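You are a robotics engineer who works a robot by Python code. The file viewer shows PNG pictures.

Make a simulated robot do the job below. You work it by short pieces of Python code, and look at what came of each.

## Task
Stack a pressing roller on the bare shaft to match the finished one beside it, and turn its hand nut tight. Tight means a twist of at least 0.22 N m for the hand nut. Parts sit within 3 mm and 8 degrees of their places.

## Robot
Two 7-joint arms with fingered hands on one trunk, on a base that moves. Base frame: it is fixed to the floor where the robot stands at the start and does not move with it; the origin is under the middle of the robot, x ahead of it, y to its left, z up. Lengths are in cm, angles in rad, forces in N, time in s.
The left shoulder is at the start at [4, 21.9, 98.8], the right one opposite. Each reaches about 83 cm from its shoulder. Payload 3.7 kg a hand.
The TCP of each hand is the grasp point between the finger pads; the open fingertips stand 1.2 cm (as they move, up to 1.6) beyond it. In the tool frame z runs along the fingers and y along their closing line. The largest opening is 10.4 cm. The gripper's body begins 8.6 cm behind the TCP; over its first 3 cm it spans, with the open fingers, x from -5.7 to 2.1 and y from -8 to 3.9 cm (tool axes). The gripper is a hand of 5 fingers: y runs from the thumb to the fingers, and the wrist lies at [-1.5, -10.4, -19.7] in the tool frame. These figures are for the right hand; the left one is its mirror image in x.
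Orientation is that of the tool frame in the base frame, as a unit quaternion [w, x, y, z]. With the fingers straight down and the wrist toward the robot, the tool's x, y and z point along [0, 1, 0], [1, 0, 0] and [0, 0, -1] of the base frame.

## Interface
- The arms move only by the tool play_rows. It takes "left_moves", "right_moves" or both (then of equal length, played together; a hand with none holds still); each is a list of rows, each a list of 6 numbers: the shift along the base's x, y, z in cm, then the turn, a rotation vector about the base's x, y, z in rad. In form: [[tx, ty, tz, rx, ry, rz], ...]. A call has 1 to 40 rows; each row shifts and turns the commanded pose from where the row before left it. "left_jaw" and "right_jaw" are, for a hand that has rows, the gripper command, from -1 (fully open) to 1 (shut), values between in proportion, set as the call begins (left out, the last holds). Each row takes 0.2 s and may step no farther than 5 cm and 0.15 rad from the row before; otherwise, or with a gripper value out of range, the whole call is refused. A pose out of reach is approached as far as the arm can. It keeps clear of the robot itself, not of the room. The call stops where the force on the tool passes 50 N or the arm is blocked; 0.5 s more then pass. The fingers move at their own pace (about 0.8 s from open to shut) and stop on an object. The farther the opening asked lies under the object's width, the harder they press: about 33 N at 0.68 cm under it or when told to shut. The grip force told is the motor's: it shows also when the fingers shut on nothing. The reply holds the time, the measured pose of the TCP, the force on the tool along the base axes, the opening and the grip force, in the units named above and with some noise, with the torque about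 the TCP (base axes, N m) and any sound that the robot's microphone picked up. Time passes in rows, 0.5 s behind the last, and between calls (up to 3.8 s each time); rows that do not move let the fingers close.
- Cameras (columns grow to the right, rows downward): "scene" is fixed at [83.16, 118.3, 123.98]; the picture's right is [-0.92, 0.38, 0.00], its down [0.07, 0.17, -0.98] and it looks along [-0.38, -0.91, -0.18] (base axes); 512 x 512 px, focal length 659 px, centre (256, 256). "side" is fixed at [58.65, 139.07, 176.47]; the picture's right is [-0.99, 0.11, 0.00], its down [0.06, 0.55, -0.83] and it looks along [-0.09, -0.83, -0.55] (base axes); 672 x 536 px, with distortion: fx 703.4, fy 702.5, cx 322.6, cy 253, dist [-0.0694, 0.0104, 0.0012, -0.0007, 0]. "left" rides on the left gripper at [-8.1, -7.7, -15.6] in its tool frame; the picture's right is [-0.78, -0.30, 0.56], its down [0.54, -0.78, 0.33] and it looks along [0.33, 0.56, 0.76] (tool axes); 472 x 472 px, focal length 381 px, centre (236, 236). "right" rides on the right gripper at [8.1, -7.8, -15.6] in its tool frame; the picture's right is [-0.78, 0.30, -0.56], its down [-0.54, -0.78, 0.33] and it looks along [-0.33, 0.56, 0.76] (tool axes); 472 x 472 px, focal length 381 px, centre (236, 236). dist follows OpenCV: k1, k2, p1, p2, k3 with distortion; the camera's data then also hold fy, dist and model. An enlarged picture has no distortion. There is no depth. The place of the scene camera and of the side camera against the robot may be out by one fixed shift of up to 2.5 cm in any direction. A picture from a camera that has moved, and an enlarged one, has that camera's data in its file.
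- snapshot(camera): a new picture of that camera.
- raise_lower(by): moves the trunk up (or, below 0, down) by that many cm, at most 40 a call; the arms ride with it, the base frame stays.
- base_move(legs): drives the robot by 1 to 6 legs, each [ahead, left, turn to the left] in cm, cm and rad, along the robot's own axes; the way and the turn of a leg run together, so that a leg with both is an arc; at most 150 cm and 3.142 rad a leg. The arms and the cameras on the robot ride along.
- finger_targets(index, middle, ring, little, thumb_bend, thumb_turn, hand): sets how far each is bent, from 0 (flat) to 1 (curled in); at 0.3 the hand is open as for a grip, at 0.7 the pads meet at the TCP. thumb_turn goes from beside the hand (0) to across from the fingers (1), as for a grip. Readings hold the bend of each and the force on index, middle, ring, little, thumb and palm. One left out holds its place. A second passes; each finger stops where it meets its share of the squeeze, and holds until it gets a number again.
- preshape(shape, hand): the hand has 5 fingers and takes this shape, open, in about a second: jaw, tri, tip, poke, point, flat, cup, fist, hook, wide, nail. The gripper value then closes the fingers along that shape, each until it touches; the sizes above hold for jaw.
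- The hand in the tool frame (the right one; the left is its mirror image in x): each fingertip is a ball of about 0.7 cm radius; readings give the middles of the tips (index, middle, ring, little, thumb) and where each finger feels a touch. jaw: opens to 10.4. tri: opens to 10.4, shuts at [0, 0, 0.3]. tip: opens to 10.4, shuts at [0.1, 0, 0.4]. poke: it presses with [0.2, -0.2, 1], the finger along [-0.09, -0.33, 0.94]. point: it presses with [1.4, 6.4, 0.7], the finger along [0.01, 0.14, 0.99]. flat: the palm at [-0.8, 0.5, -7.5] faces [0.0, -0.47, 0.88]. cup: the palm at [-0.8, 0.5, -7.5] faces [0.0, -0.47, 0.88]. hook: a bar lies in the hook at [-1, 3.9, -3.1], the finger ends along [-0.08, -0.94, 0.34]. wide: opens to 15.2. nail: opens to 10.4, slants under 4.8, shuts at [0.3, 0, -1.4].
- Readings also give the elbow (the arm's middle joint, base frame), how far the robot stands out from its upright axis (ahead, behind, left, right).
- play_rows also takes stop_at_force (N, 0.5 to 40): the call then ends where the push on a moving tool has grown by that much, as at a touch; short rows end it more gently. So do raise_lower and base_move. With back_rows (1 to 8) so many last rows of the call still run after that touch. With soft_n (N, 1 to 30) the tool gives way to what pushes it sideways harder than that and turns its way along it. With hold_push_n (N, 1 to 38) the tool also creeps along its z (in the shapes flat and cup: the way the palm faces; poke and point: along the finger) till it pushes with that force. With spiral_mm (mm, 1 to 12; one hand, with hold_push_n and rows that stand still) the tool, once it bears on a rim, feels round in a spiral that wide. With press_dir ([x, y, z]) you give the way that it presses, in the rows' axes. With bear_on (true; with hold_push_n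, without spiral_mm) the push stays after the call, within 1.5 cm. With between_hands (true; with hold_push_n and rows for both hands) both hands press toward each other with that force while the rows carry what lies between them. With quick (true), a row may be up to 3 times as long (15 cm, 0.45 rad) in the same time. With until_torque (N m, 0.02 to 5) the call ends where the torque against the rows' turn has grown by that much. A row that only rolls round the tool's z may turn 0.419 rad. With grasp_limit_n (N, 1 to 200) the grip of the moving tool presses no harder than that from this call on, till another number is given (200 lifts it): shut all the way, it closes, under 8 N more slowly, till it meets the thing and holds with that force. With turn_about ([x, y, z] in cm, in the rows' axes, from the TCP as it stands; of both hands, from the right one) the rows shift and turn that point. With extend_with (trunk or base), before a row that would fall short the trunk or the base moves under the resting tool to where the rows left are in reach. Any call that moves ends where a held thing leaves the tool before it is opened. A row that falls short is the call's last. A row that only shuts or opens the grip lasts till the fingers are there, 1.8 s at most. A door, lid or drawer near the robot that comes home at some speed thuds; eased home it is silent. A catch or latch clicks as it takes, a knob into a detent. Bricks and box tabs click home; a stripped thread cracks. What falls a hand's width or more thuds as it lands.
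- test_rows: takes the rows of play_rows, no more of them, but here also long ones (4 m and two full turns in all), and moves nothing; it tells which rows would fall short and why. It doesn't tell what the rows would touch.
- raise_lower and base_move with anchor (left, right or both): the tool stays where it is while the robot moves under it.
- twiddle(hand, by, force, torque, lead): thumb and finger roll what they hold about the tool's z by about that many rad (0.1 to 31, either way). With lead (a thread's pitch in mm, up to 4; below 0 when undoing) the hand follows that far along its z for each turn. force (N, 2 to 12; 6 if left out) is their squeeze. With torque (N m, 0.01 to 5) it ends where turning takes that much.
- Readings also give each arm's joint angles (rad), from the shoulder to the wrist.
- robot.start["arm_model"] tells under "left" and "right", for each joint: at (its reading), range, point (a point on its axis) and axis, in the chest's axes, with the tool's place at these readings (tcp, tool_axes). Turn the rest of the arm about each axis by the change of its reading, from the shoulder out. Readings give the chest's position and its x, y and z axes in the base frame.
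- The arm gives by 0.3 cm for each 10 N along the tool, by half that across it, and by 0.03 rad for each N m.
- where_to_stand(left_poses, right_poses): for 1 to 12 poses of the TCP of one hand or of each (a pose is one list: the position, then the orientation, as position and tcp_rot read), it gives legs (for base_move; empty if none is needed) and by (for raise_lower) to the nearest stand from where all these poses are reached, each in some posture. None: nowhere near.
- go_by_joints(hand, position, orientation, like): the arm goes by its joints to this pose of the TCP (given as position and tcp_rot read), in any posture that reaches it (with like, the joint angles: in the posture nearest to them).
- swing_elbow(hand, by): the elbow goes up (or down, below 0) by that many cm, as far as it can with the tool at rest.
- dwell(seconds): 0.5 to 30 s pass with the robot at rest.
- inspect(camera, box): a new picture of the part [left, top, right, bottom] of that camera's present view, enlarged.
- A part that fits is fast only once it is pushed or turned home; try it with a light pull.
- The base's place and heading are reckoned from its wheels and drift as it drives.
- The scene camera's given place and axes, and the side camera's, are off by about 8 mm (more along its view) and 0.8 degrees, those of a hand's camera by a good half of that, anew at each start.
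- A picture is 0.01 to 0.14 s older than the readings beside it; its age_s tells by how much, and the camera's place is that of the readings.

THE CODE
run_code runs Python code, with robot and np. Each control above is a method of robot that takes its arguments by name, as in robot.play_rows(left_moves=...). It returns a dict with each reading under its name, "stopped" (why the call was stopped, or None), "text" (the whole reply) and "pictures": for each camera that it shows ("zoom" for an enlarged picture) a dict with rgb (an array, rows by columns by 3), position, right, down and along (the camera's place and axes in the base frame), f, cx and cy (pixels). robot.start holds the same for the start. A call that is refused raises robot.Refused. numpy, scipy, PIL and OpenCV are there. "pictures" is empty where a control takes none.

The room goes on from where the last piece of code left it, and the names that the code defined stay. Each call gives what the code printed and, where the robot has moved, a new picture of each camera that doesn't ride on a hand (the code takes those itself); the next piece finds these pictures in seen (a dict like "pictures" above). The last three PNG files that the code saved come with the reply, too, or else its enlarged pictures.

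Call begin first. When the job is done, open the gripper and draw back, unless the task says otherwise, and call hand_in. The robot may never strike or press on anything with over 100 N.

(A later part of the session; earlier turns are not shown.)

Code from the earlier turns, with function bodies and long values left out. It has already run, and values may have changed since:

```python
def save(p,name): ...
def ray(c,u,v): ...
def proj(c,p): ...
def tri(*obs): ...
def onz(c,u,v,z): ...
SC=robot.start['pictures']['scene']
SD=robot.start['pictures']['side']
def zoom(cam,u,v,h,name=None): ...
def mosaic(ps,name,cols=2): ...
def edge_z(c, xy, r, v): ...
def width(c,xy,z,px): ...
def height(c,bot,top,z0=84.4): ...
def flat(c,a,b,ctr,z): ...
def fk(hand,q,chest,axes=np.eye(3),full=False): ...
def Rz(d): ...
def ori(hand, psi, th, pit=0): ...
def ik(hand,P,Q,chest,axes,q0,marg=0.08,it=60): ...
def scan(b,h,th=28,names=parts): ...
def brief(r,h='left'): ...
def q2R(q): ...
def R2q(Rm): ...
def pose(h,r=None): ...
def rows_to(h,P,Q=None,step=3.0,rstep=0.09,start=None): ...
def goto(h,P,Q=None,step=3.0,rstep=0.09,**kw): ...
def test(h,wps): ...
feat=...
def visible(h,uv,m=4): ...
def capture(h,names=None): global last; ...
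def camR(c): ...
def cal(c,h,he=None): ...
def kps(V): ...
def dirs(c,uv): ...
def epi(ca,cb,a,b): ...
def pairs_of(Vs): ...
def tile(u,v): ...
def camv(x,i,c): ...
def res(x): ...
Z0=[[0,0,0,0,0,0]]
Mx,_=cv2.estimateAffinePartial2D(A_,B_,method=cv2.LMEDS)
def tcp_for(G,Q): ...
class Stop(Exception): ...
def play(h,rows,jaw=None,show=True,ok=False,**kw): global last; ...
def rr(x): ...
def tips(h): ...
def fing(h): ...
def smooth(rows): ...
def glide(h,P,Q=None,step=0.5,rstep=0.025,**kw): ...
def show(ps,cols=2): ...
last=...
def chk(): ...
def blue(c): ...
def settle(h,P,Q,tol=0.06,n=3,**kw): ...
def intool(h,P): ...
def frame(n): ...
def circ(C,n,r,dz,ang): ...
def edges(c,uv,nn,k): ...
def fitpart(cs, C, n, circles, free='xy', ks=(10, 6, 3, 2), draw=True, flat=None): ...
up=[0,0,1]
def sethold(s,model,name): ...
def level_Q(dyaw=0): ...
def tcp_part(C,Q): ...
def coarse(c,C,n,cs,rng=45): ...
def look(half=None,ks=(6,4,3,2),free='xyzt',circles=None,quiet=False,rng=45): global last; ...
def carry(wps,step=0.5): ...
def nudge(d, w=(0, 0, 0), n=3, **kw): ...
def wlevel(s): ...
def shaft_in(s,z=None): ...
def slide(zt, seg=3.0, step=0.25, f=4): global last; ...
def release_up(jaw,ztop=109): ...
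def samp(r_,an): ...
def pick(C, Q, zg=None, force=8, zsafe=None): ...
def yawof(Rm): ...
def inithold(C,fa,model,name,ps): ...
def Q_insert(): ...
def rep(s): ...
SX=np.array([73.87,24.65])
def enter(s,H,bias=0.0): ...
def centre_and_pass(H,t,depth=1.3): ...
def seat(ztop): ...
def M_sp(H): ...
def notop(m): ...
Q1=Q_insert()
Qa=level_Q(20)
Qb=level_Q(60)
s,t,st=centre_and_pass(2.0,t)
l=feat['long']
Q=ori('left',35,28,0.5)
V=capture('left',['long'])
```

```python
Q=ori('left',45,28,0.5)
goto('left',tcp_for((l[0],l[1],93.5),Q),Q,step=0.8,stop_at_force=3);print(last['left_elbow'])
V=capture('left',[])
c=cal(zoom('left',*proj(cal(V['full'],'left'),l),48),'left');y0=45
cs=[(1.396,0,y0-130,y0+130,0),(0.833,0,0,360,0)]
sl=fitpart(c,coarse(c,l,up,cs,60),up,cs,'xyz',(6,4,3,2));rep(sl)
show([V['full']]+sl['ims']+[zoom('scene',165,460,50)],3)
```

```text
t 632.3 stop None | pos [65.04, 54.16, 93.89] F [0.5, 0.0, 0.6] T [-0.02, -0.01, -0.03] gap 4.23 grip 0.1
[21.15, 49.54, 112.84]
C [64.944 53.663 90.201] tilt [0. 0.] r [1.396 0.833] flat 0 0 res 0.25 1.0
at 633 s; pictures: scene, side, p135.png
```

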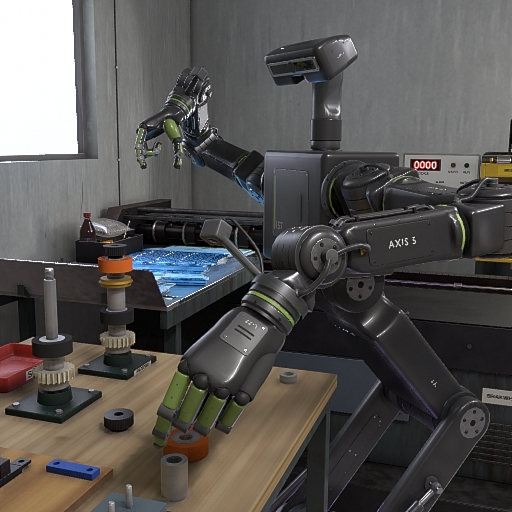

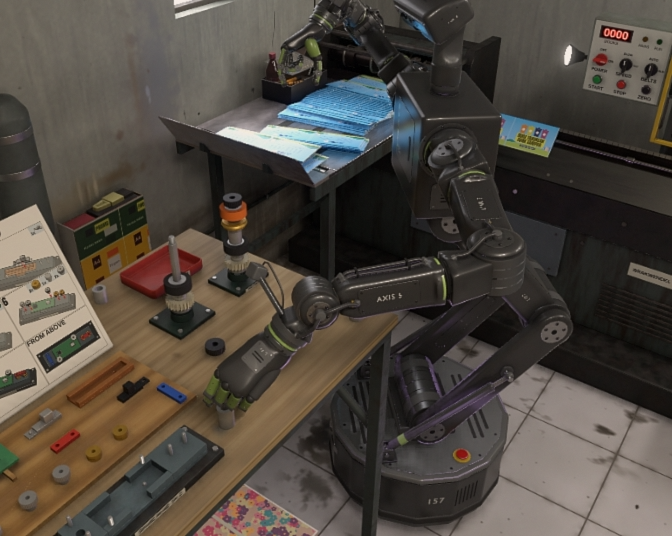

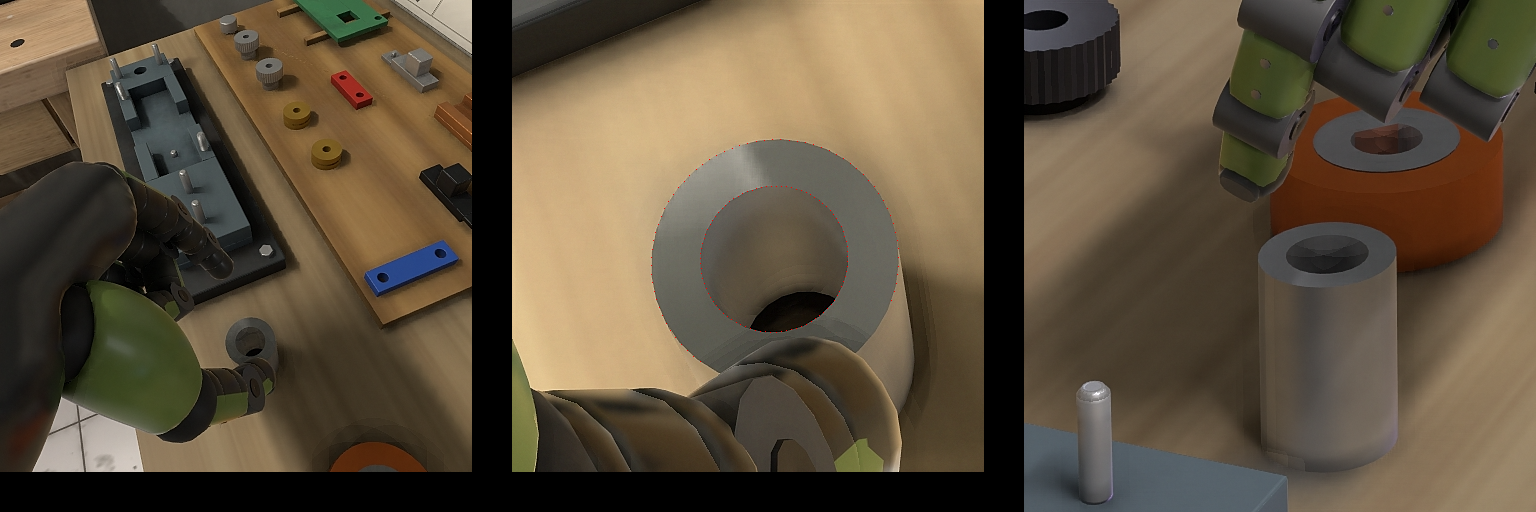

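```python
def pick2(C,Q,zg,model,name,fa=None,force=8,yoff=-0.2):
    d=Q[:,1].copy();d[2]=0
    G=np.r_[C[:2],zg]-yoff*d
    glide('left',tcp_for(G,Q),Q,step=0.4,stop_at_force=3);settle('left',tcp_for(G,Q),Q)
    for k in range(2):
        inithold(C,fa,model,name,pose('left'));s=look(free='xy',rng=50)
        p,Rm=pose('left');e=s['C']+(-yoff)*d-(p+0.35*Rm[:,2]);e[2]=0;print('   centring error',e)
        if not s['good'] or np.linalg.norm(e)<0.07:break
        play('left',[list(e/2)+[0,0,0]]*2+Z0,show=False);C=s['C']
    inithold(s['C'],fa,model,name,pose('left'))
    play('left',Z0*6,jaw=1,grasp_limit_n=force);fing('left')
    return s
sa=pick2(sl['C'],Q,89.3,M_sp(4.0),'long')
s0=look(rng=50)
play('left',[[0,0,0.15,0,0,0]]*10);fing('left')
s=look()
show(sa['ims']+s0['ims']+s['ims']+[zoom('scene',170,460,40)],2)
```

```text
t 636.3 stop None | pos [64.94, 53.97, 89.62] F [0.1, 0.2, -0.3] T [0.0, -0.01, 0.0] gap 4.23 grip 0.1
C [64.955 53.769 90.151] tilt [ 0. -0.] r [1.396 1.396 0.833 1.396] flat 0 0 res 0.55 0.77
    moved in hand [ 0.06   0.083 -0.031] False
   centring error [-0.011  0.134  0.   ]
t 641.2 stop None | pos [64.92, 54.01, 89.6] F [0.5, 0.0, -0.8] T [0.04, -0.01, -0.01] gap 2.27 grip 8.0
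  fingers [7.6, 0.1, 0.0, 0.0, 7.6, 0.1] tips [-0.05, 1.58, 0.43] [-0.04, -2.07, 0.3] z [89.251 89.342] touch [[0.03, 1.2, 0.39], None, None, None, [-0.01, -1.42, 0.4]]
C [64.765 53.592 90.301] tilt [0.582 0.013] r [1.396 1.396 0.833 1.396] flat 0 0 res 0.24 0.99
    moved in hand [-0.205 -0.294 -0.12 ] True
t 644.1 stop None | pos [64.87, 53.81, 91.13] F [-0.2, -1.0, -0.8] T [0.0, -0.02, 0.0] gap 1.99 grip 7.6
  fingers [7.2, 0.0, 0.0, 0.1, 7.1, 0.1] tips [-0.05, 1.58, 0.43] [0.05, -2.11, 0.27] z [90.784 90.852] touch [[0.02, 1.12, 0.36], None, None, None, [-0.02, -1.58, 0.26]]
C [64.829 53.4   91.778] tilt [ 0.302 -0.335] r [1.396 1.396 0.833 1.396] flat 0 0 res 0.24 0.98
    moved in hand [-0.042  0.087  0.081] True
at 645 s; pictures: scene, side, p136.png
```

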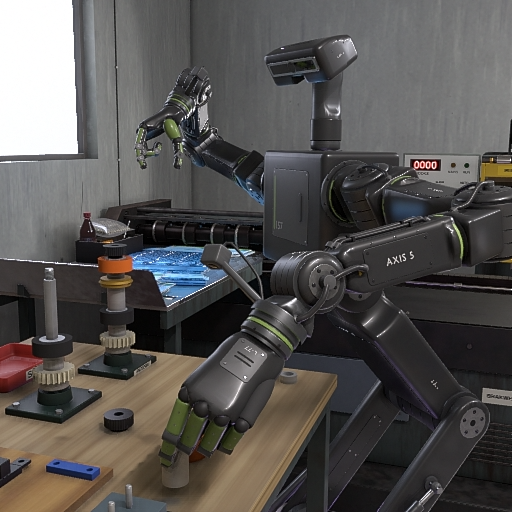

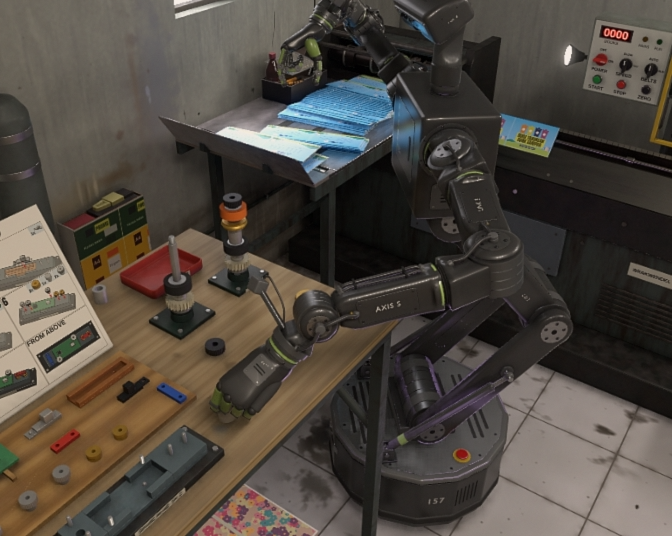

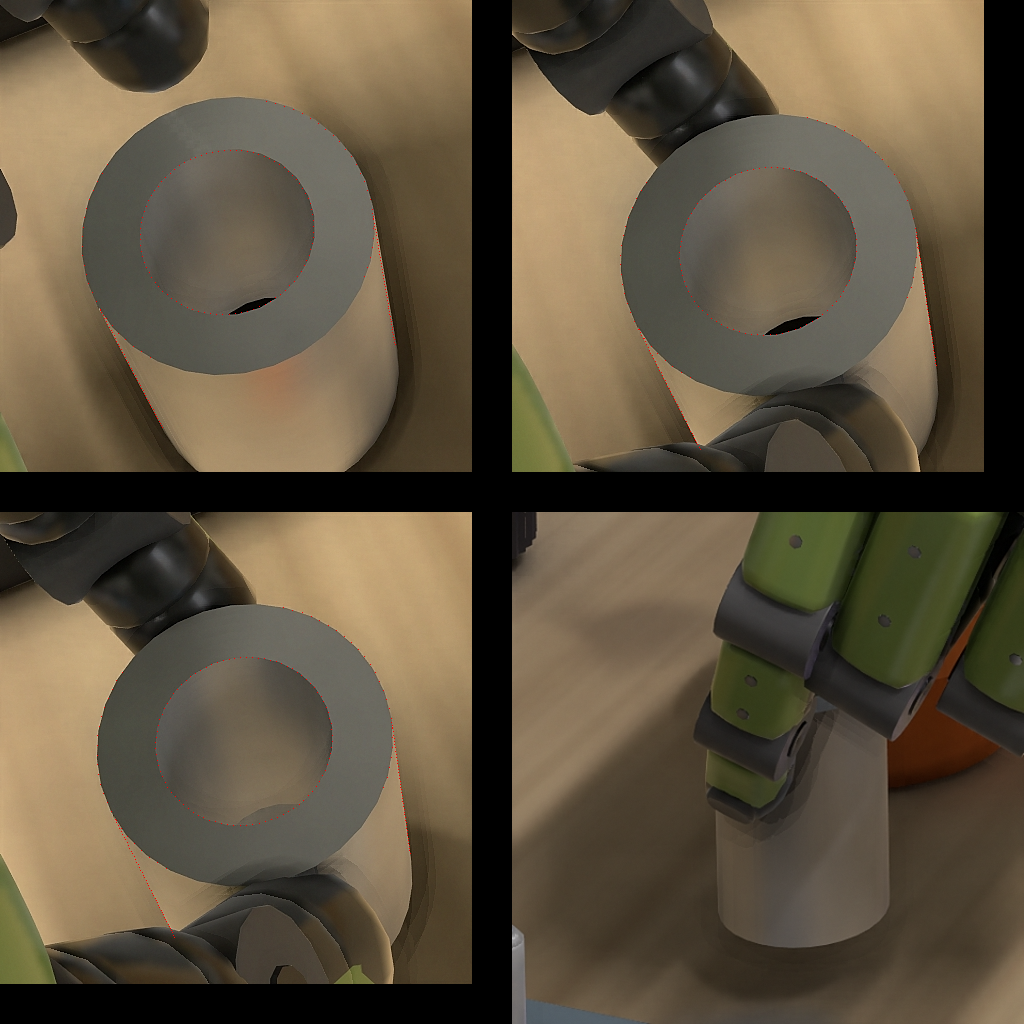

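```python
Qa=level_Q(0);Qb=level_Q(-20);Q1=level_Q(-55)
s=carry([((64.5,52,96),Qa),((67,42,103),Qb),((71,33,111.3),Q1),((*SX,111.3),Q1)])
SX=np.array([73.85,24.68])
s=enter(s,4.0,0.0);print(s['stopped'])
Cs=[look(quiet=True)['C'] for _ in range(3)];print(np.array(Cs))
show(s['ims']+[zoom('left',247,330,70),zoom('scene',50,262,28)],3)
```

```text
t 647.5 stop None | pos [64.61, 52.52, 95.34] F [0.4, 0.7, -0.1] T [0.0, 0.01, 0.01] gap 2.03 grip 7.4
C [64.465 52.123 95.964] tilt [-0.16  -0.127] r [1.396 1.396 0.833 1.396] flat 0 0 res 0.24 0.99
    moved in hand [ 0.085 -0.064 -0.005] True
t 654.3 stop None | pos [67.27, 42.43, 102.37] F [0.0, 0.0, -0.1] T [-0.01, -0.01, 0.0] gap 2.03 grip 7.9
C [ 67.085  41.999 102.917] tilt [-0.164  0.135] r [1.396 1.396 0.833 1.396] flat 0 0 res 0.24 0.99
    moved in hand [-0.085  0.039  0.137] True
t 661.3 stop None | pos [71.28, 33.16, 110.68] F [0.7, 0.0, 0.0] T [-0.02, -0.02, 0.03] gap 2.02 grip 7.5
C [ 70.941  32.854 111.472] tilt [ 1.233 -0.31 ] r [1.396 1.396 0.833 1.396] flat 0 0 res 0.25 0.99
    moved in hand [-0.093  0.019 -0.152] True
t 667.1 stop None | pos [74.06, 24.95, 110.5] F [-0.7, 0.9, -1.6] T [0.0, -0.04, 0.01] gap 2.21 grip 8.0
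C [ 73.75   24.74  111.231] tilt [-0.321  0.025] r [1.396 1.396 0.833 1.396] flat 0 0 res 0.24 1.0
    moved in hand [ 0.043  0.071 -0.044] True
t 669.3 stop None | pos [74.22, 24.84, 109.38] F [0.0, 0.5, 0.8] T [0.03, 0.01, 0.0] gap 2.02 grip 7.7
C [ 73.825  24.552 110.021] tilt [ 0.902 -0.196] r [1.396 1.396 0.833 1.396] flat 0 0 res 0.24 1.0
    moved in hand [-0.03  -0.08   0.141] True
t 671.1 stop None | pos [74.34, 24.88, 109.56] F [-0.2, 0.6, -0.6] T [0.03, 0.04, 0.05] gap 2.23 grip 8.1
t 674.0 stop None | pos [74.31, 24.92, 108.32] F [0.8, -0.7, -0.8] T [-0.02, 0.02, 0.0] gap 2.19 grip 7.5
C [ 74.012  24.56  108.792] tilt [ 1.754 -0.115] r [1.396 1.396 0.833 1.396] flat 0 0 res 0.24 0.99
    moved in hand [0.051 0.126 0.1  ] True
None
[[ 74.008  24.6   108.792]
 [ 74.01   24.6   108.793]
 [ 73.956  24.652 108.73 ]]
at 676 s; pictures: scene, side, p137.png
```

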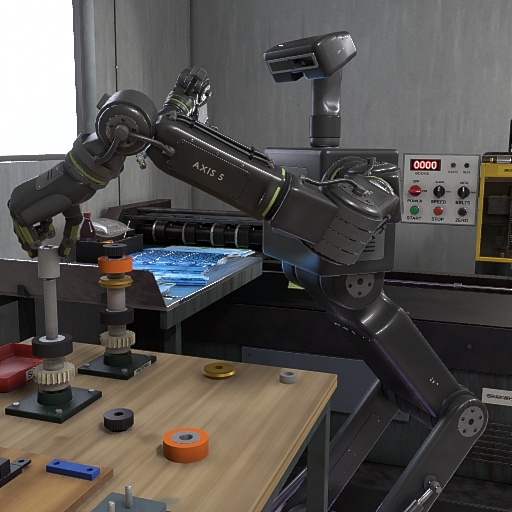

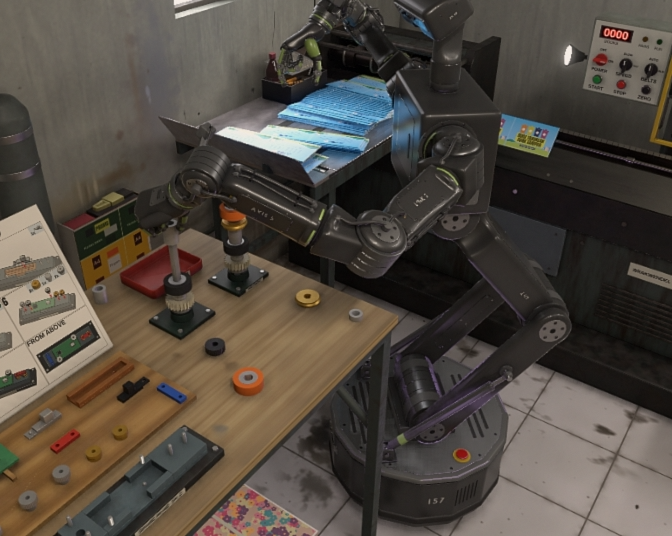

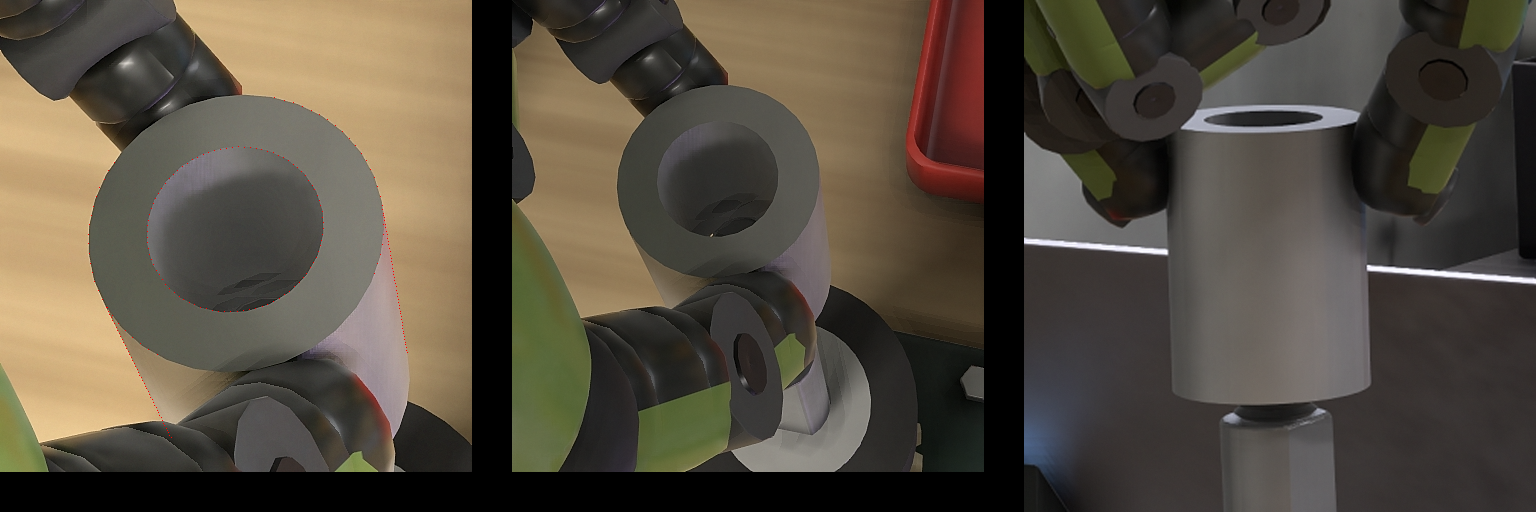

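```python
nudge([0.02,0.05,0],[0,0.022,0],n=3)
z_a=zoom('scene',50,262,28)
play('left',[[0,0,-0.06,0,0,0]]*25,stop_at_force=2,ok=True);fing('left')
st=last['stopped']
show([z_a,zoom('scene',50,268,28),zoom('left',247,330,70)],3)
```

```text
t 676.9 stop None | pos [74.13, 25.05, 108.15] F [0.0, 0.5, 0.0] T [-0.03, 0.03, 0.01] gap 2.0 grip 7.8
t 682.3 stop None | pos [74.31, 25.07, 106.77] F [0.7, -0.6, -0.1] T [-0.06, -0.02, 0.03] gap 2.07 grip 8.0
  fingers [8.2, 0.0, 0.0, 0.0, 6.9, 0.0] tips [0.0, 1.52, 0.39] [0.04, -2.14, 0.34] z [106.405 106.483] touch [[0.0, 1.25, 0.45], None, None, None, [-0.08, -1.47, 0.26]]
at 682 s; pictures: scene, side, p138.png
```

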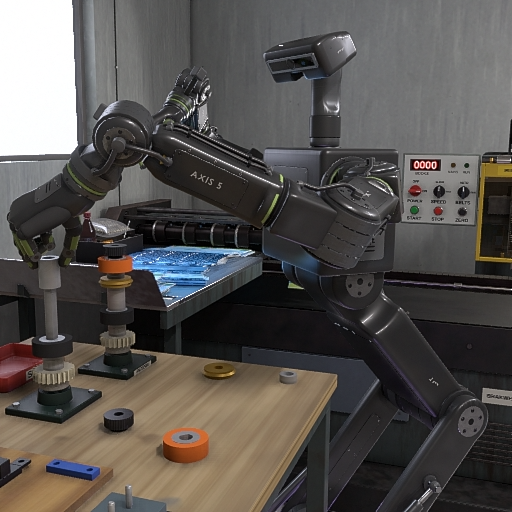

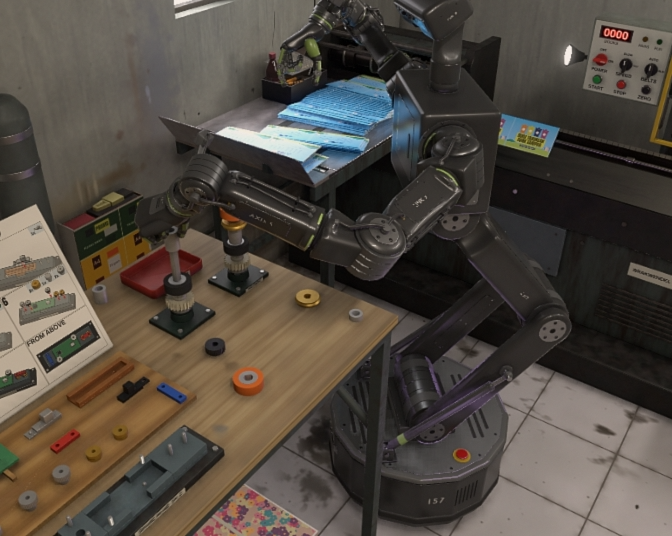

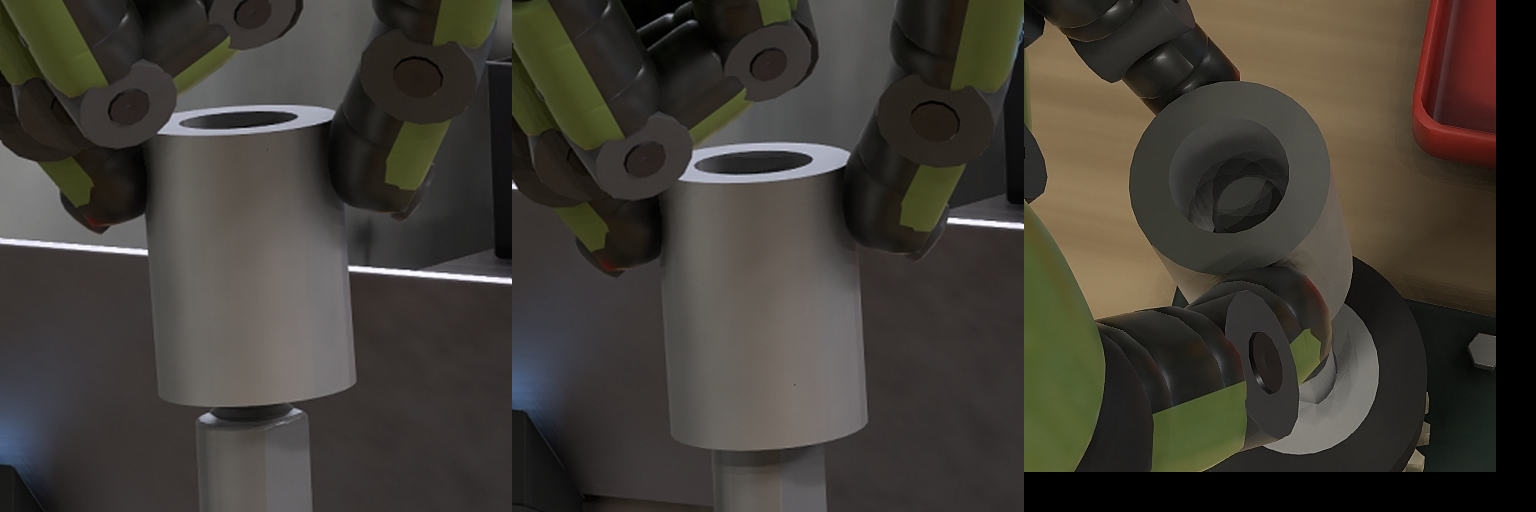

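```python
ok=seat(100.07);print(ok)
if not ok:raise Stop('not seated')
release_up(0.1)
z_a=zoom('scene',54,335,70)
feat['brass']=np.array([48.38,21.12,87.42]);k=feat['brass'];Q=ori('left',12,28,0.5)
test('left',[((60,28,108),ori('left',0,28,.5)),((k[0],k[1],100),Q),(tcp_for((k[0],k[1],87),Q),Q)])
goto('left',(60,28,109),ori('left',0,28,.5),step=2,jaw=-0.35)
goto('left',(k[0]+2,k[1]+2,102),Q,step=2);print(last['left_elbow'],last['left_joint angles'])
goto('left',tcp_for((k[0],k[1],92),Q),Q,step=1.0,stop_at_force=4);print(last['left_elbow'],last['left_joint angles'])
V=capture('left',['brass'])
show([z_a,V['full']]+list(V['z'].values()),3)
```

```text
t 685.9 stop None | pos [74.21, 24.94, 103.72] F [-0.3, -2.2, -0.4] T [-0.02, -0.01, 0.01] gap 2.08 grip 7.7
   elbow [38.55, 41.99, 110.6] [7.6, 0.0, 0.1, 0.0, 7.4, 0.1]
t 689.9 stop None | pos [74.27, 24.82, 100.64] F [1.0, -0.2, -0.4] T [0.01, -0.03, 0.01] gap 2.13 grip 8.1
   elbow [38.33, 42.28, 109.47] [7.8, 0.1, 0.1, 0.0, 7.0, 0.0]
t 691.4 stop None | pos [74.28, 24.8, 100.32] F [1.0, 0.0, -0.1] T [-0.01, -0.05, 0.02] gap 2.05 grip 7.7
   elbow [38.13, 42.26, 109.08] [7.9, 0.1, 0.1, 0.1, 7.4, 0.0]
t 695.3 stop stopped in row 17 (left hand): the force on the tool changed by as much as was asked; the commanded pose now lies on the row's line, as far along as the tool got | pos [74.32, 24.96, 99.37] F [-1.0, -0.3, 1.7] T [0.0, -0.04, -0.02] gap 2.13 grip 8.0
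  fingers [8.5, 0.0, 0.0, 0.0, 8.1, 0.0] tips [0.0, 1.57, 0.42] [-0.15, -2.15, 0.28] z [98.978 99.227] touch [[-0.03, 1.07, 0.41], None, None, None, [-0.16, -1.66, 0.25]]
part top z 99.83 expected 100.07
True
t 697.2 stop None | pos [74.29, 24.95, 99.35] F [0.8, 0.0, 1.0] T [0.01, 0.01, -0.04] gap 4.61 grip 0.0
  fingers [0.0, 0.1, 0.0, 0.0, 0.0, 0.1] tips [0.01, 3.0, 0.35] [0.0, -3.06, 0.34] z [98.99 99.1 ] touch None
t 698.7 stop None | pos [74.22, 24.84, 100.92] F [-0.1, -0.3, -0.4] T [0.02, 0.0, -0.03] gap 4.61 grip 0.1
t 703.3 stop None | pos [74.29, 24.91, 109.02] F [0.7, -0.4, 0.0] T [0.02, 0.01, -0.03] gap 4.61 grip 0.0
left hand would fall short: row 4, 5, 6 (row 4: joint 4 at its end (1 is at the shoulder); short by 1.8 cm and 0.017 rad; another posture of the arm reaches the last pose; with extend_with the robot looks for a place from which the rows are in reach)
left fingertips at the last pose, as now bent (base frame): [[51.3, 21.8, 86.9], [47.2, 24.1, 91.0], [46.5, 25.8, 90.9], [46.2, 27.0, 91.0], [45.3, 20.5, 86.9]]
t 705.4 stop None | pos [59.76, 28.09, 108.92] F [0.2, -0.2, -0.2] T [-0.01, 0.01, 0.02] gap 7.24 grip 0.1
t 707.9 stop None | pos [50.6, 23.09, 101.88] F [0.6, 0.3, 0.6] T [-0.03, -0.02, 0.01] gap 7.24 grip 0.0
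[14.95, 49.23, 115.64] [1.166, 1.756, -0.951, 2.456, 1.435, -0.927, 1.216]
t 709.9 stop None | pos [49.83, 22.54, 98.0] F [-0.9, -0.6, -0.7] T [0.06, -0.02, 0.01] gap 7.24 grip 0.0
  >> left hand out of reach, approached as far as the arm can: row 5 (row 5: joint 4 at its end (1 is at the shoulder); short by 1.0 cm and 0.0 rad)
[14.96, 49.28, 115.95] [1.093, 1.777, -1.056, 2.505, 1.267, -0.815, 1.3]
at 710 s; pictures: scene, side, p139.png
```

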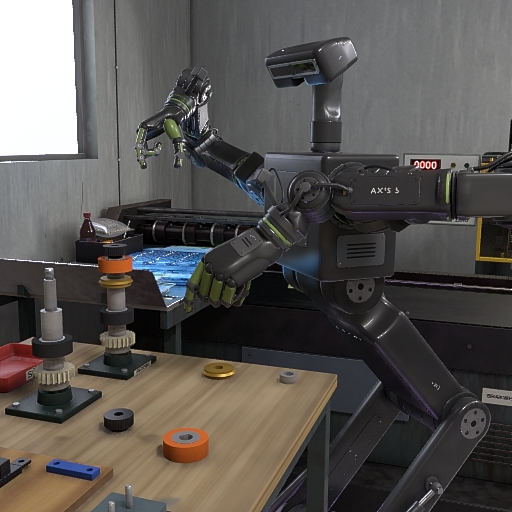

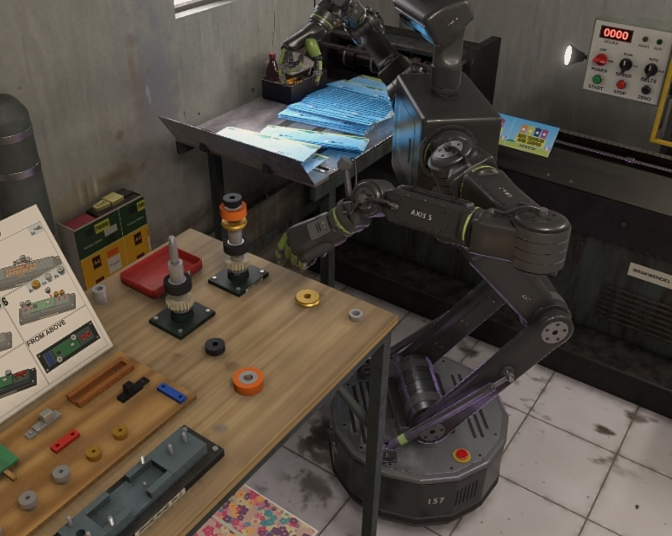

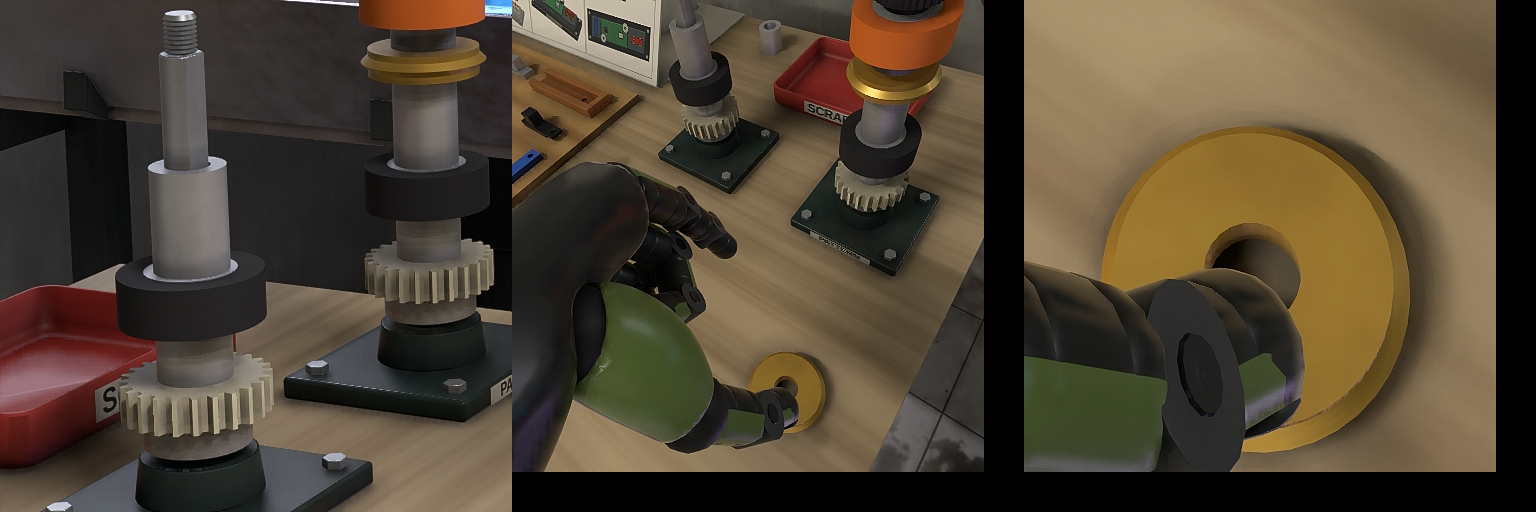

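```python
_play=play
def play(h,rows,**kw):
    r=_play(h,rows,**kw)
    if 'out of reach' in r['text']:raise Stop('out of reach')
    return r
print(last['chest position'],last['trunk travel left (down, up)'])
goto('left',(53,25,99),ori('left',0,28,.5),step=1.5)
for ps in(5,-2,-10):
    Q=ori('left',ps,28,0.5);Q1=ori('left',ps-28,28,0.5);print(ps)
    test('left',[(tcp_for((k[0],k[1],92),Q),Q),(tcp_for((k[0],k[1],87),Q),Q),((54,26,92),Q),((66,28,108.5),Q1),((74.2,25,108.5),Q1),((74.2,25,101),Q1)])
```

```text
[14.07, -4.06, 112.87] [-36.8, 10.4]
t 711.5 stop None | pos [52.9, 24.92, 99.11] F [-1.0, -0.3, 0.4] T [-0.01, -0.01, 0.01] gap 7.24 grip 0.0
5
every row is in reach
left fingertips at the last pose, as now bent (base frame): [[78.0, 23.2, 100.7], [75.0, 27.9, 104.7], [75.4, 29.7, 104.7], [75.8, 30.9, 104.8], [70.2, 26.5, 100.7]]
-2
every row is in reach
left fingertips at the last pose, as now bent (base frame): [[77.8, 22.7, 100.7], [75.3, 27.8, 104.7], [75.9, 29.5, 104.7], [76.5, 30.7, 104.8], [70.4, 27.0, 100.7]]
-10
every row is in reach
left fingertips at the last pose, as now bent (base frame): [[77.4, 22.3, 100.7], [75.7, 27.6, 104.7], [76.5, 29.2, 104.7], [77.3, 30.3, 104.8], [70.7, 27.5, 100.7]]
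at 711 s; pictures: scene, side
```

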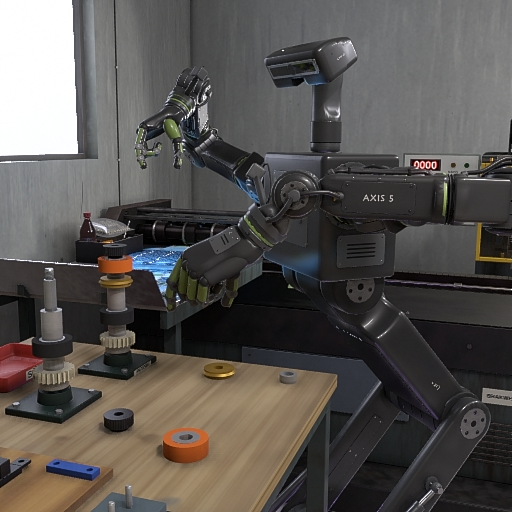

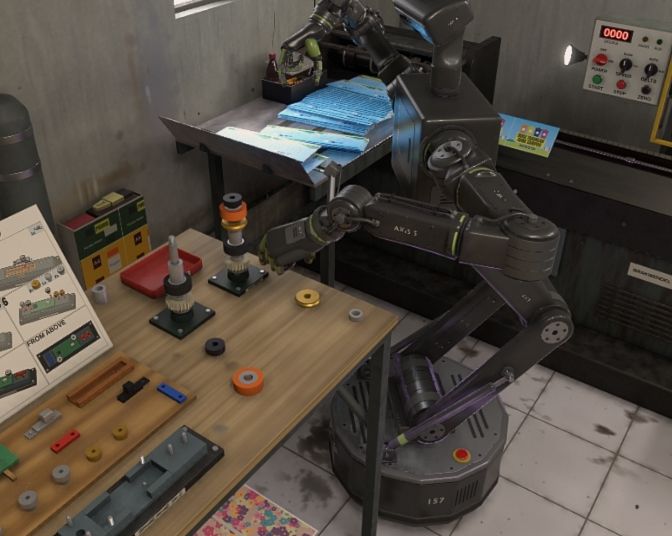

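```python
Q=ori('left',0,28,0.5)
goto('left',tcp_for((k[0],k[1],91),Q),Q,step=0.8,stop_at_force=4);print(last['left_joint angles'])
V=capture('left',['brass']);c=cal(V['z']['brass'],'left')
cs=[(0.831,0,0,360,1),(2.45,0,-150,120,1),(2.72,-0.6,-150,-40,1),(0.831,-1.2,-35,30,0)]
sb=fitpart(c,coarse(c,k,up,cs,50),up,cs,'xy',(8,4,3,2),flat=(0.635,0.42,166.3));rep(sb)
show(sb['ims']+[zoom('scene',219,371,22),zoom('scene',115,282,22)],3)
```

```text
t 715.8 stop None | pos [48.38, 21.24, 91.32] F [0.2, -0.1, 1.3] T [0.02, -0.04, 0.01] gap 7.24 grip 0.1
[0.949, 1.763, -1.222, 2.457, 1.178, -0.545, 1.068]
C [48.298 21.283 87.42 ] tilt [0. 0.] r [0.836 2.403 2.704 0.831] flat 166.1 0.64 res 0.24 1.0
at 716 s; pictures: scene, side, p140.png
```

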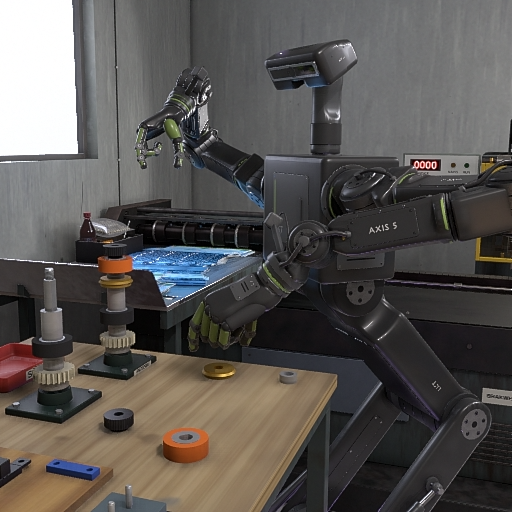

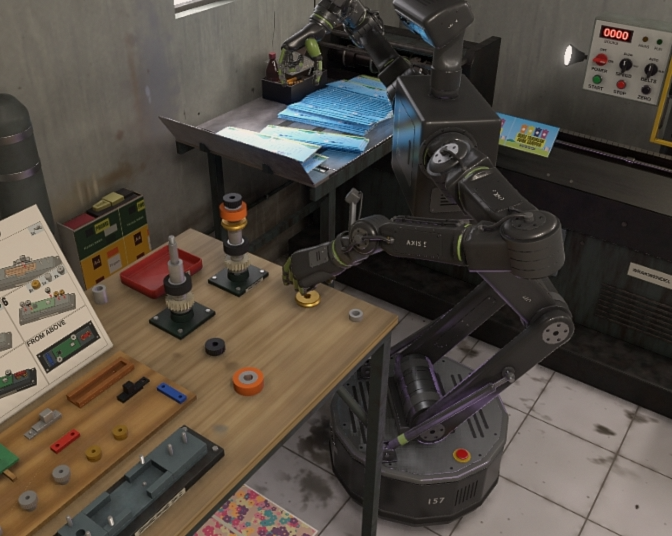

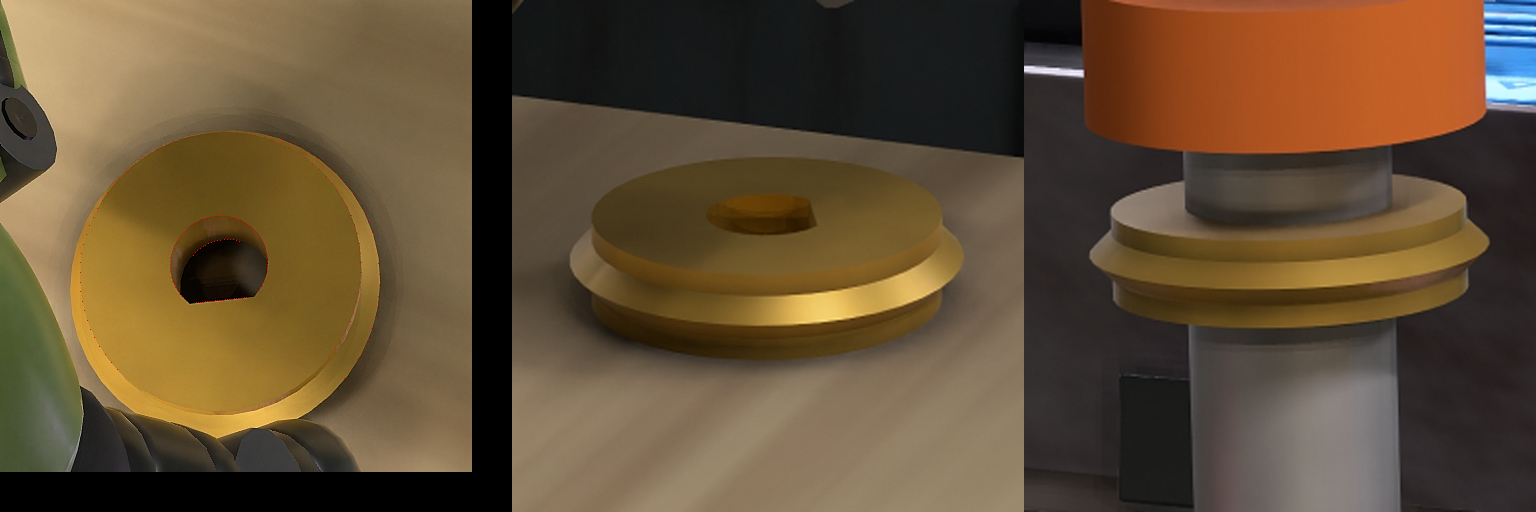

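```python
M_brass={'half':70,'fl':1,'c':[(0.834,0,0,360),(2.4,0,20,80),(2.4,0,-160,-20),(2.7,-0.6,-150,-40),(0.831,-1.2,-35,30)]}
Cb=sb['C']+[0.15,0,0]
pick(Cb,Q,force=10)
pg=pose('left');inithold(sb['C'],sb['fa'],M_brass,'brass',pg)
s0=look(rng=50)
play('left',[[0,0,0.12,0,0,0]]*10);fing('left')
s1=look()
play('left',[[0,0,0.6,0,0,0]]*3+Z0+[[0,0,-0.6,0,0,0]]*3+[[0.6,0.6,0,0,0,0]]*3);fing('left')
s=look()
show(s0['ims']+s1['ims']+s['ims']+[zoom('scene',212,358,30)],2)
```

```text
t 719.2 stop None | pos [48.53, 21.59, 87.93] F [-0.9, -0.3, 0.3] T [0.0, -0.01, -0.03] gap 7.24 grip 0.0
t 723.8 stop stopped in row 11 (left hand): the force on the tool changed by as much as was asked; the commanded pose now lies on the row's line, as far along as the tool got | pos [48.52, 21.58, 87.29] F [0.6, 0.1, 0.6] T [0.0, 0.01, -0.02] gap 7.24 grip 0.0
  fingers [0.0, 0.0, 0.0, 0.0, 0.0, 0.0] tips [-0.02, 4.2, 0.38] [0.03, -4.24, 0.3] z [86.976 86.998] touch None
t 726.1 stop None | pos [48.43, 21.46, 87.35] F [-0.3, -0.4, 0.0] T [0.0, 0.05, 0.01] gap 4.4 grip 10.5
  fingers [9.8, 0.0, 0.1, 0.0, 10.5, 0.1] tips [0.07, 2.85, 0.48] [-0.01, -3.21, 0.28] z [86.902 87.097] touch [[-0.06, 2.3, 0.36], None, None, None, [0.0, -2.66, 0.27]]
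C [48.248 21.312 87.385] tilt [-0.335 -0.051] r [0.834 2.4   2.4   2.7  ] flat 166.2 0.639 res 0.22 0.99
    moved in hand [ 0.015 -0.04   0.032] True
t 728.8 stop None | pos [48.56, 21.58, 88.44] F [0.5, -0.4, -3.1] T [-0.04, 0.03, 0.02] gap 4.33 grip 9.8
  fingers [9.8, 0.0, 0.0, 0.1, 9.8, 0.1] tips [0.07, 2.85, 0.48] [-0.01, -3.21, 0.28] z [87.992 88.187] touch [[-0.04, 2.4, 0.34], None, None, None, [0.04, -2.77, 0.27]]
C [48.209 21.417 88.479] tilt [-0.438 -0.291] r [0.834 2.4   2.4   2.7  ] flat 166.3 0.639 res 0.23 0.99
    moved in hand [ 0.005 -0.189 -0.02 ] True
t 731.7 stop None | pos [50.23, 23.21, 88.39] F [0.4, -0.2, -1.2] T [0.0, 0.0, -0.01] gap 4.33 grip 10.3
  fingers [9.8, 0.0, 0.0, 0.0, 9.8, 0.1] tips [0.07, 2.85, 0.48] [-0.01, -3.21, 0.28] z [87.945 88.134] touch [[-0.02, 2.39, 0.37], None, None, None, [0.01, -2.78, 0.26]]
C [50.076 23.177 88.577] tilt [-0.38  -0.438] r [0.834 2.4   2.4   2.7  ] flat 166.1 0.641 res 0.24 0.99
    moved in hand [ 0.061  0.217 -0.188] True
at 732 s; pictures: scene, side, p141.png
```

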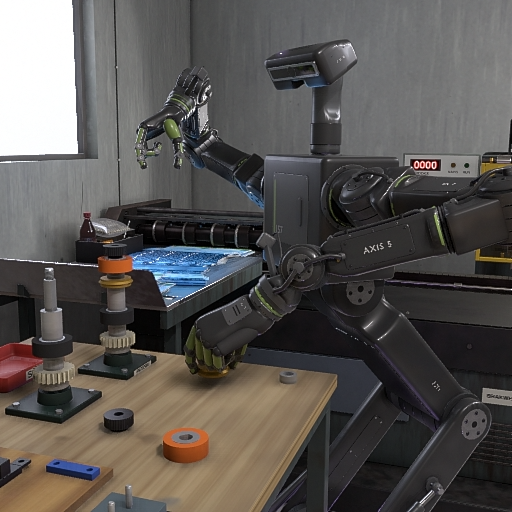

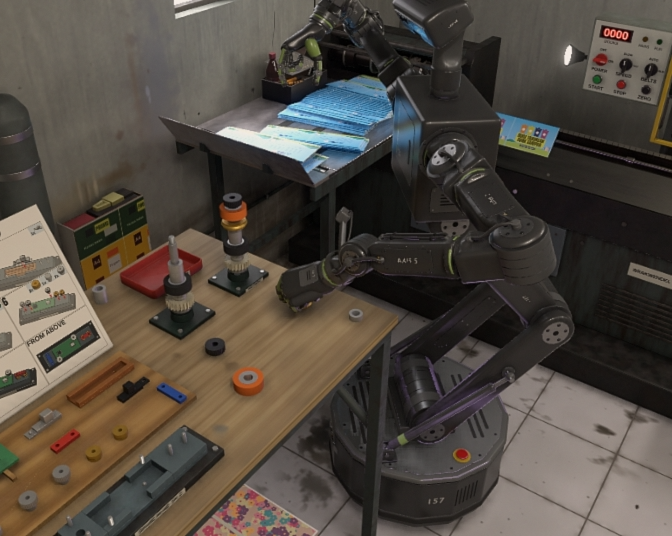

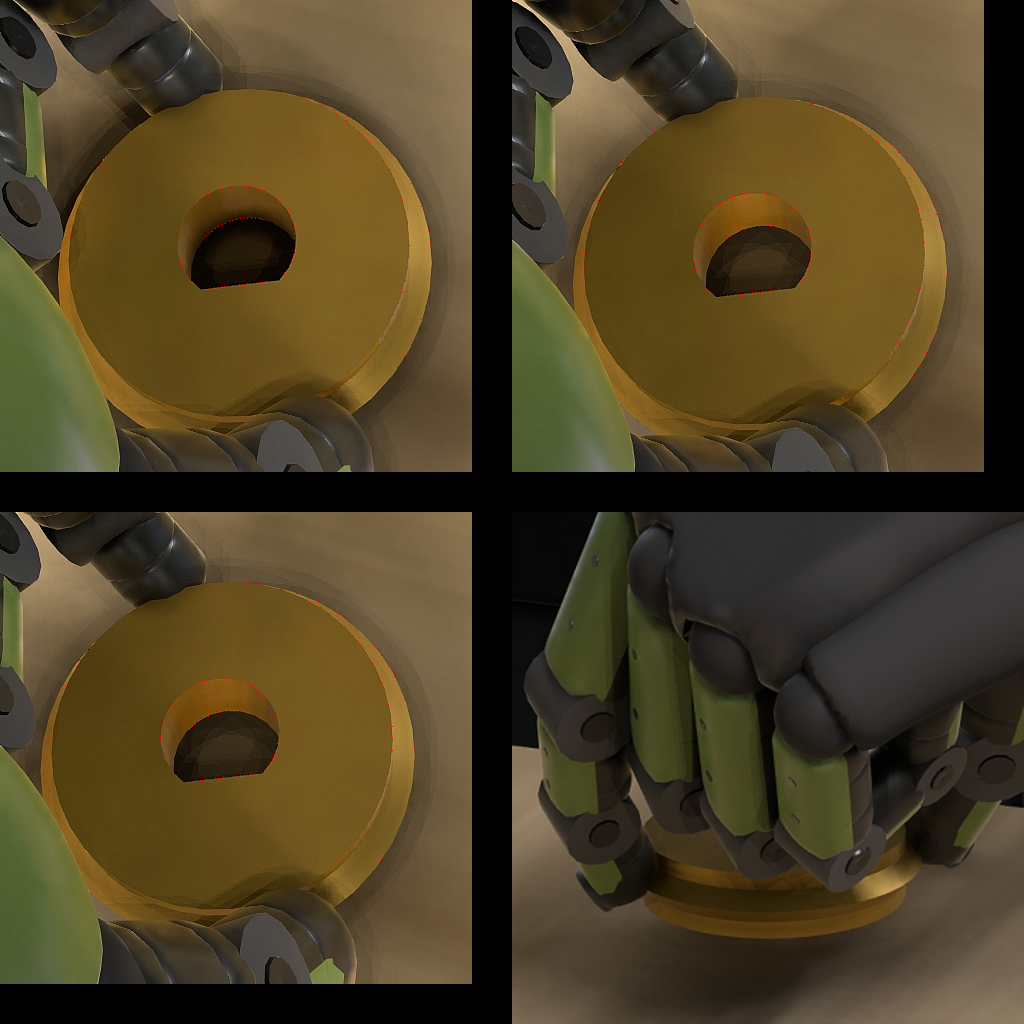

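```python
Q1=Q_insert();print('yaw',yawof(Q1));Qa=level_Q(-10)
s=carry([((55,27,91),Qa),((60,28,99),Q1),((66,27,108.4),Q1),((*SX,108.4),Q1)],step=0.4)
s=enter(s,1.2,0.06)
t=shaft_in(s)
show(t['ims']+[zoom('left',*proj(cal(robot.snapshot(camera='left')['pictures']['left'],'left'),s['C']),30),zoom('scene',50,270,22)],3)
```

```text
yaw -27.98125564659446
t 736.7 stop None | pos [55.35, 27.02, 90.77] F [0.2, -0.2, -2.4] T [-0.02, 0.01, 0.04] gap 4.38 grip 9.9
C [54.986 26.766 90.994] tilt [ 0.344 -0.022] r [0.834 2.4   2.4   2.7  ] flat 156.5 0.643 res 0.24 1.0
    moved in hand [-0.279 -0.168  0.121] True
t 743.9 stop None | pos [60.33, 28.27, 98.73] F [-0.3, 0.0, -2.1] T [0.0, 0.0, 0.0] gap 4.38 grip 9.6
C [59.964 28.221 98.842] tilt [-0.326 -0.604] r [0.834 2.4   2.4   2.7  ] flat 138.3 0.643 res 0.22 0.99
    moved in hand [0.141 0.013 0.04 ] True
t 751.2 stop None | pos [66.42, 27.0, 108.34] F [0.1, 1.2, -1.0] T [-0.02, -0.01, 0.0] gap 4.37 grip 9.6
C [ 66.06   26.961 108.451] tilt [ 0.001 -0.283] r [0.834 2.4   2.4   2.7  ] flat 139.1 0.642 res 0.24 1.0
    moved in hand [ 0.024  0.002 -0.024] True
t 757.0 stop None | pos [74.25, 24.71, 108.38] F [0.3, 0.2, -1.2] T [-0.01, 0.01, 0.0] gap 4.37 grip 10.2
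C [ 73.82   24.687 108.536] tilt [ 0.407 -0.226] r [0.834 2.4   2.4   2.7  ] flat 138.6 0.642 res 0.24 0.99
    moved in hand [ 0.021  0.007 -0.151] True
t 759.2 stop None | pos [74.19, 24.76, 107.06] F [0.2, 0.6, -2.6] T [0.02, 0.02, -0.01] gap 4.37 grip 10.5
C [ 73.996  24.776 107.279] tilt [-0.205 -0.195] r [0.834 2.4   2.4   2.7  ] flat 138.6 0.639 res 0.25 0.99
    moved in hand [0.051 0.11  0.002] True
t 760.9 stop None | pos [73.97, 24.69, 107.13] F [0.5, 0.7, -1.3] T [0.0, 0.01, 0.05] gap 4.37 grip 9.6
t 764.1 stop None | pos [74.05, 24.68, 105.74] F [-0.3, 0.0, -2.1] T [0.02, -0.02, 0.03] gap 4.37 grip 10.2
C [ 73.695  24.621 105.983] tilt [-0.08  -0.078] r [0.834 2.4   2.4   2.7  ] flat 138.4 0.641 res 0.22 0.98
    moved in hand [-0.133 -0.106  0.084] True
shaft [ 73.985  24.649 105.8  ] res 0.49 offset [0.29  0.028]
at 765 s; pictures: scene, side, p142.png
```

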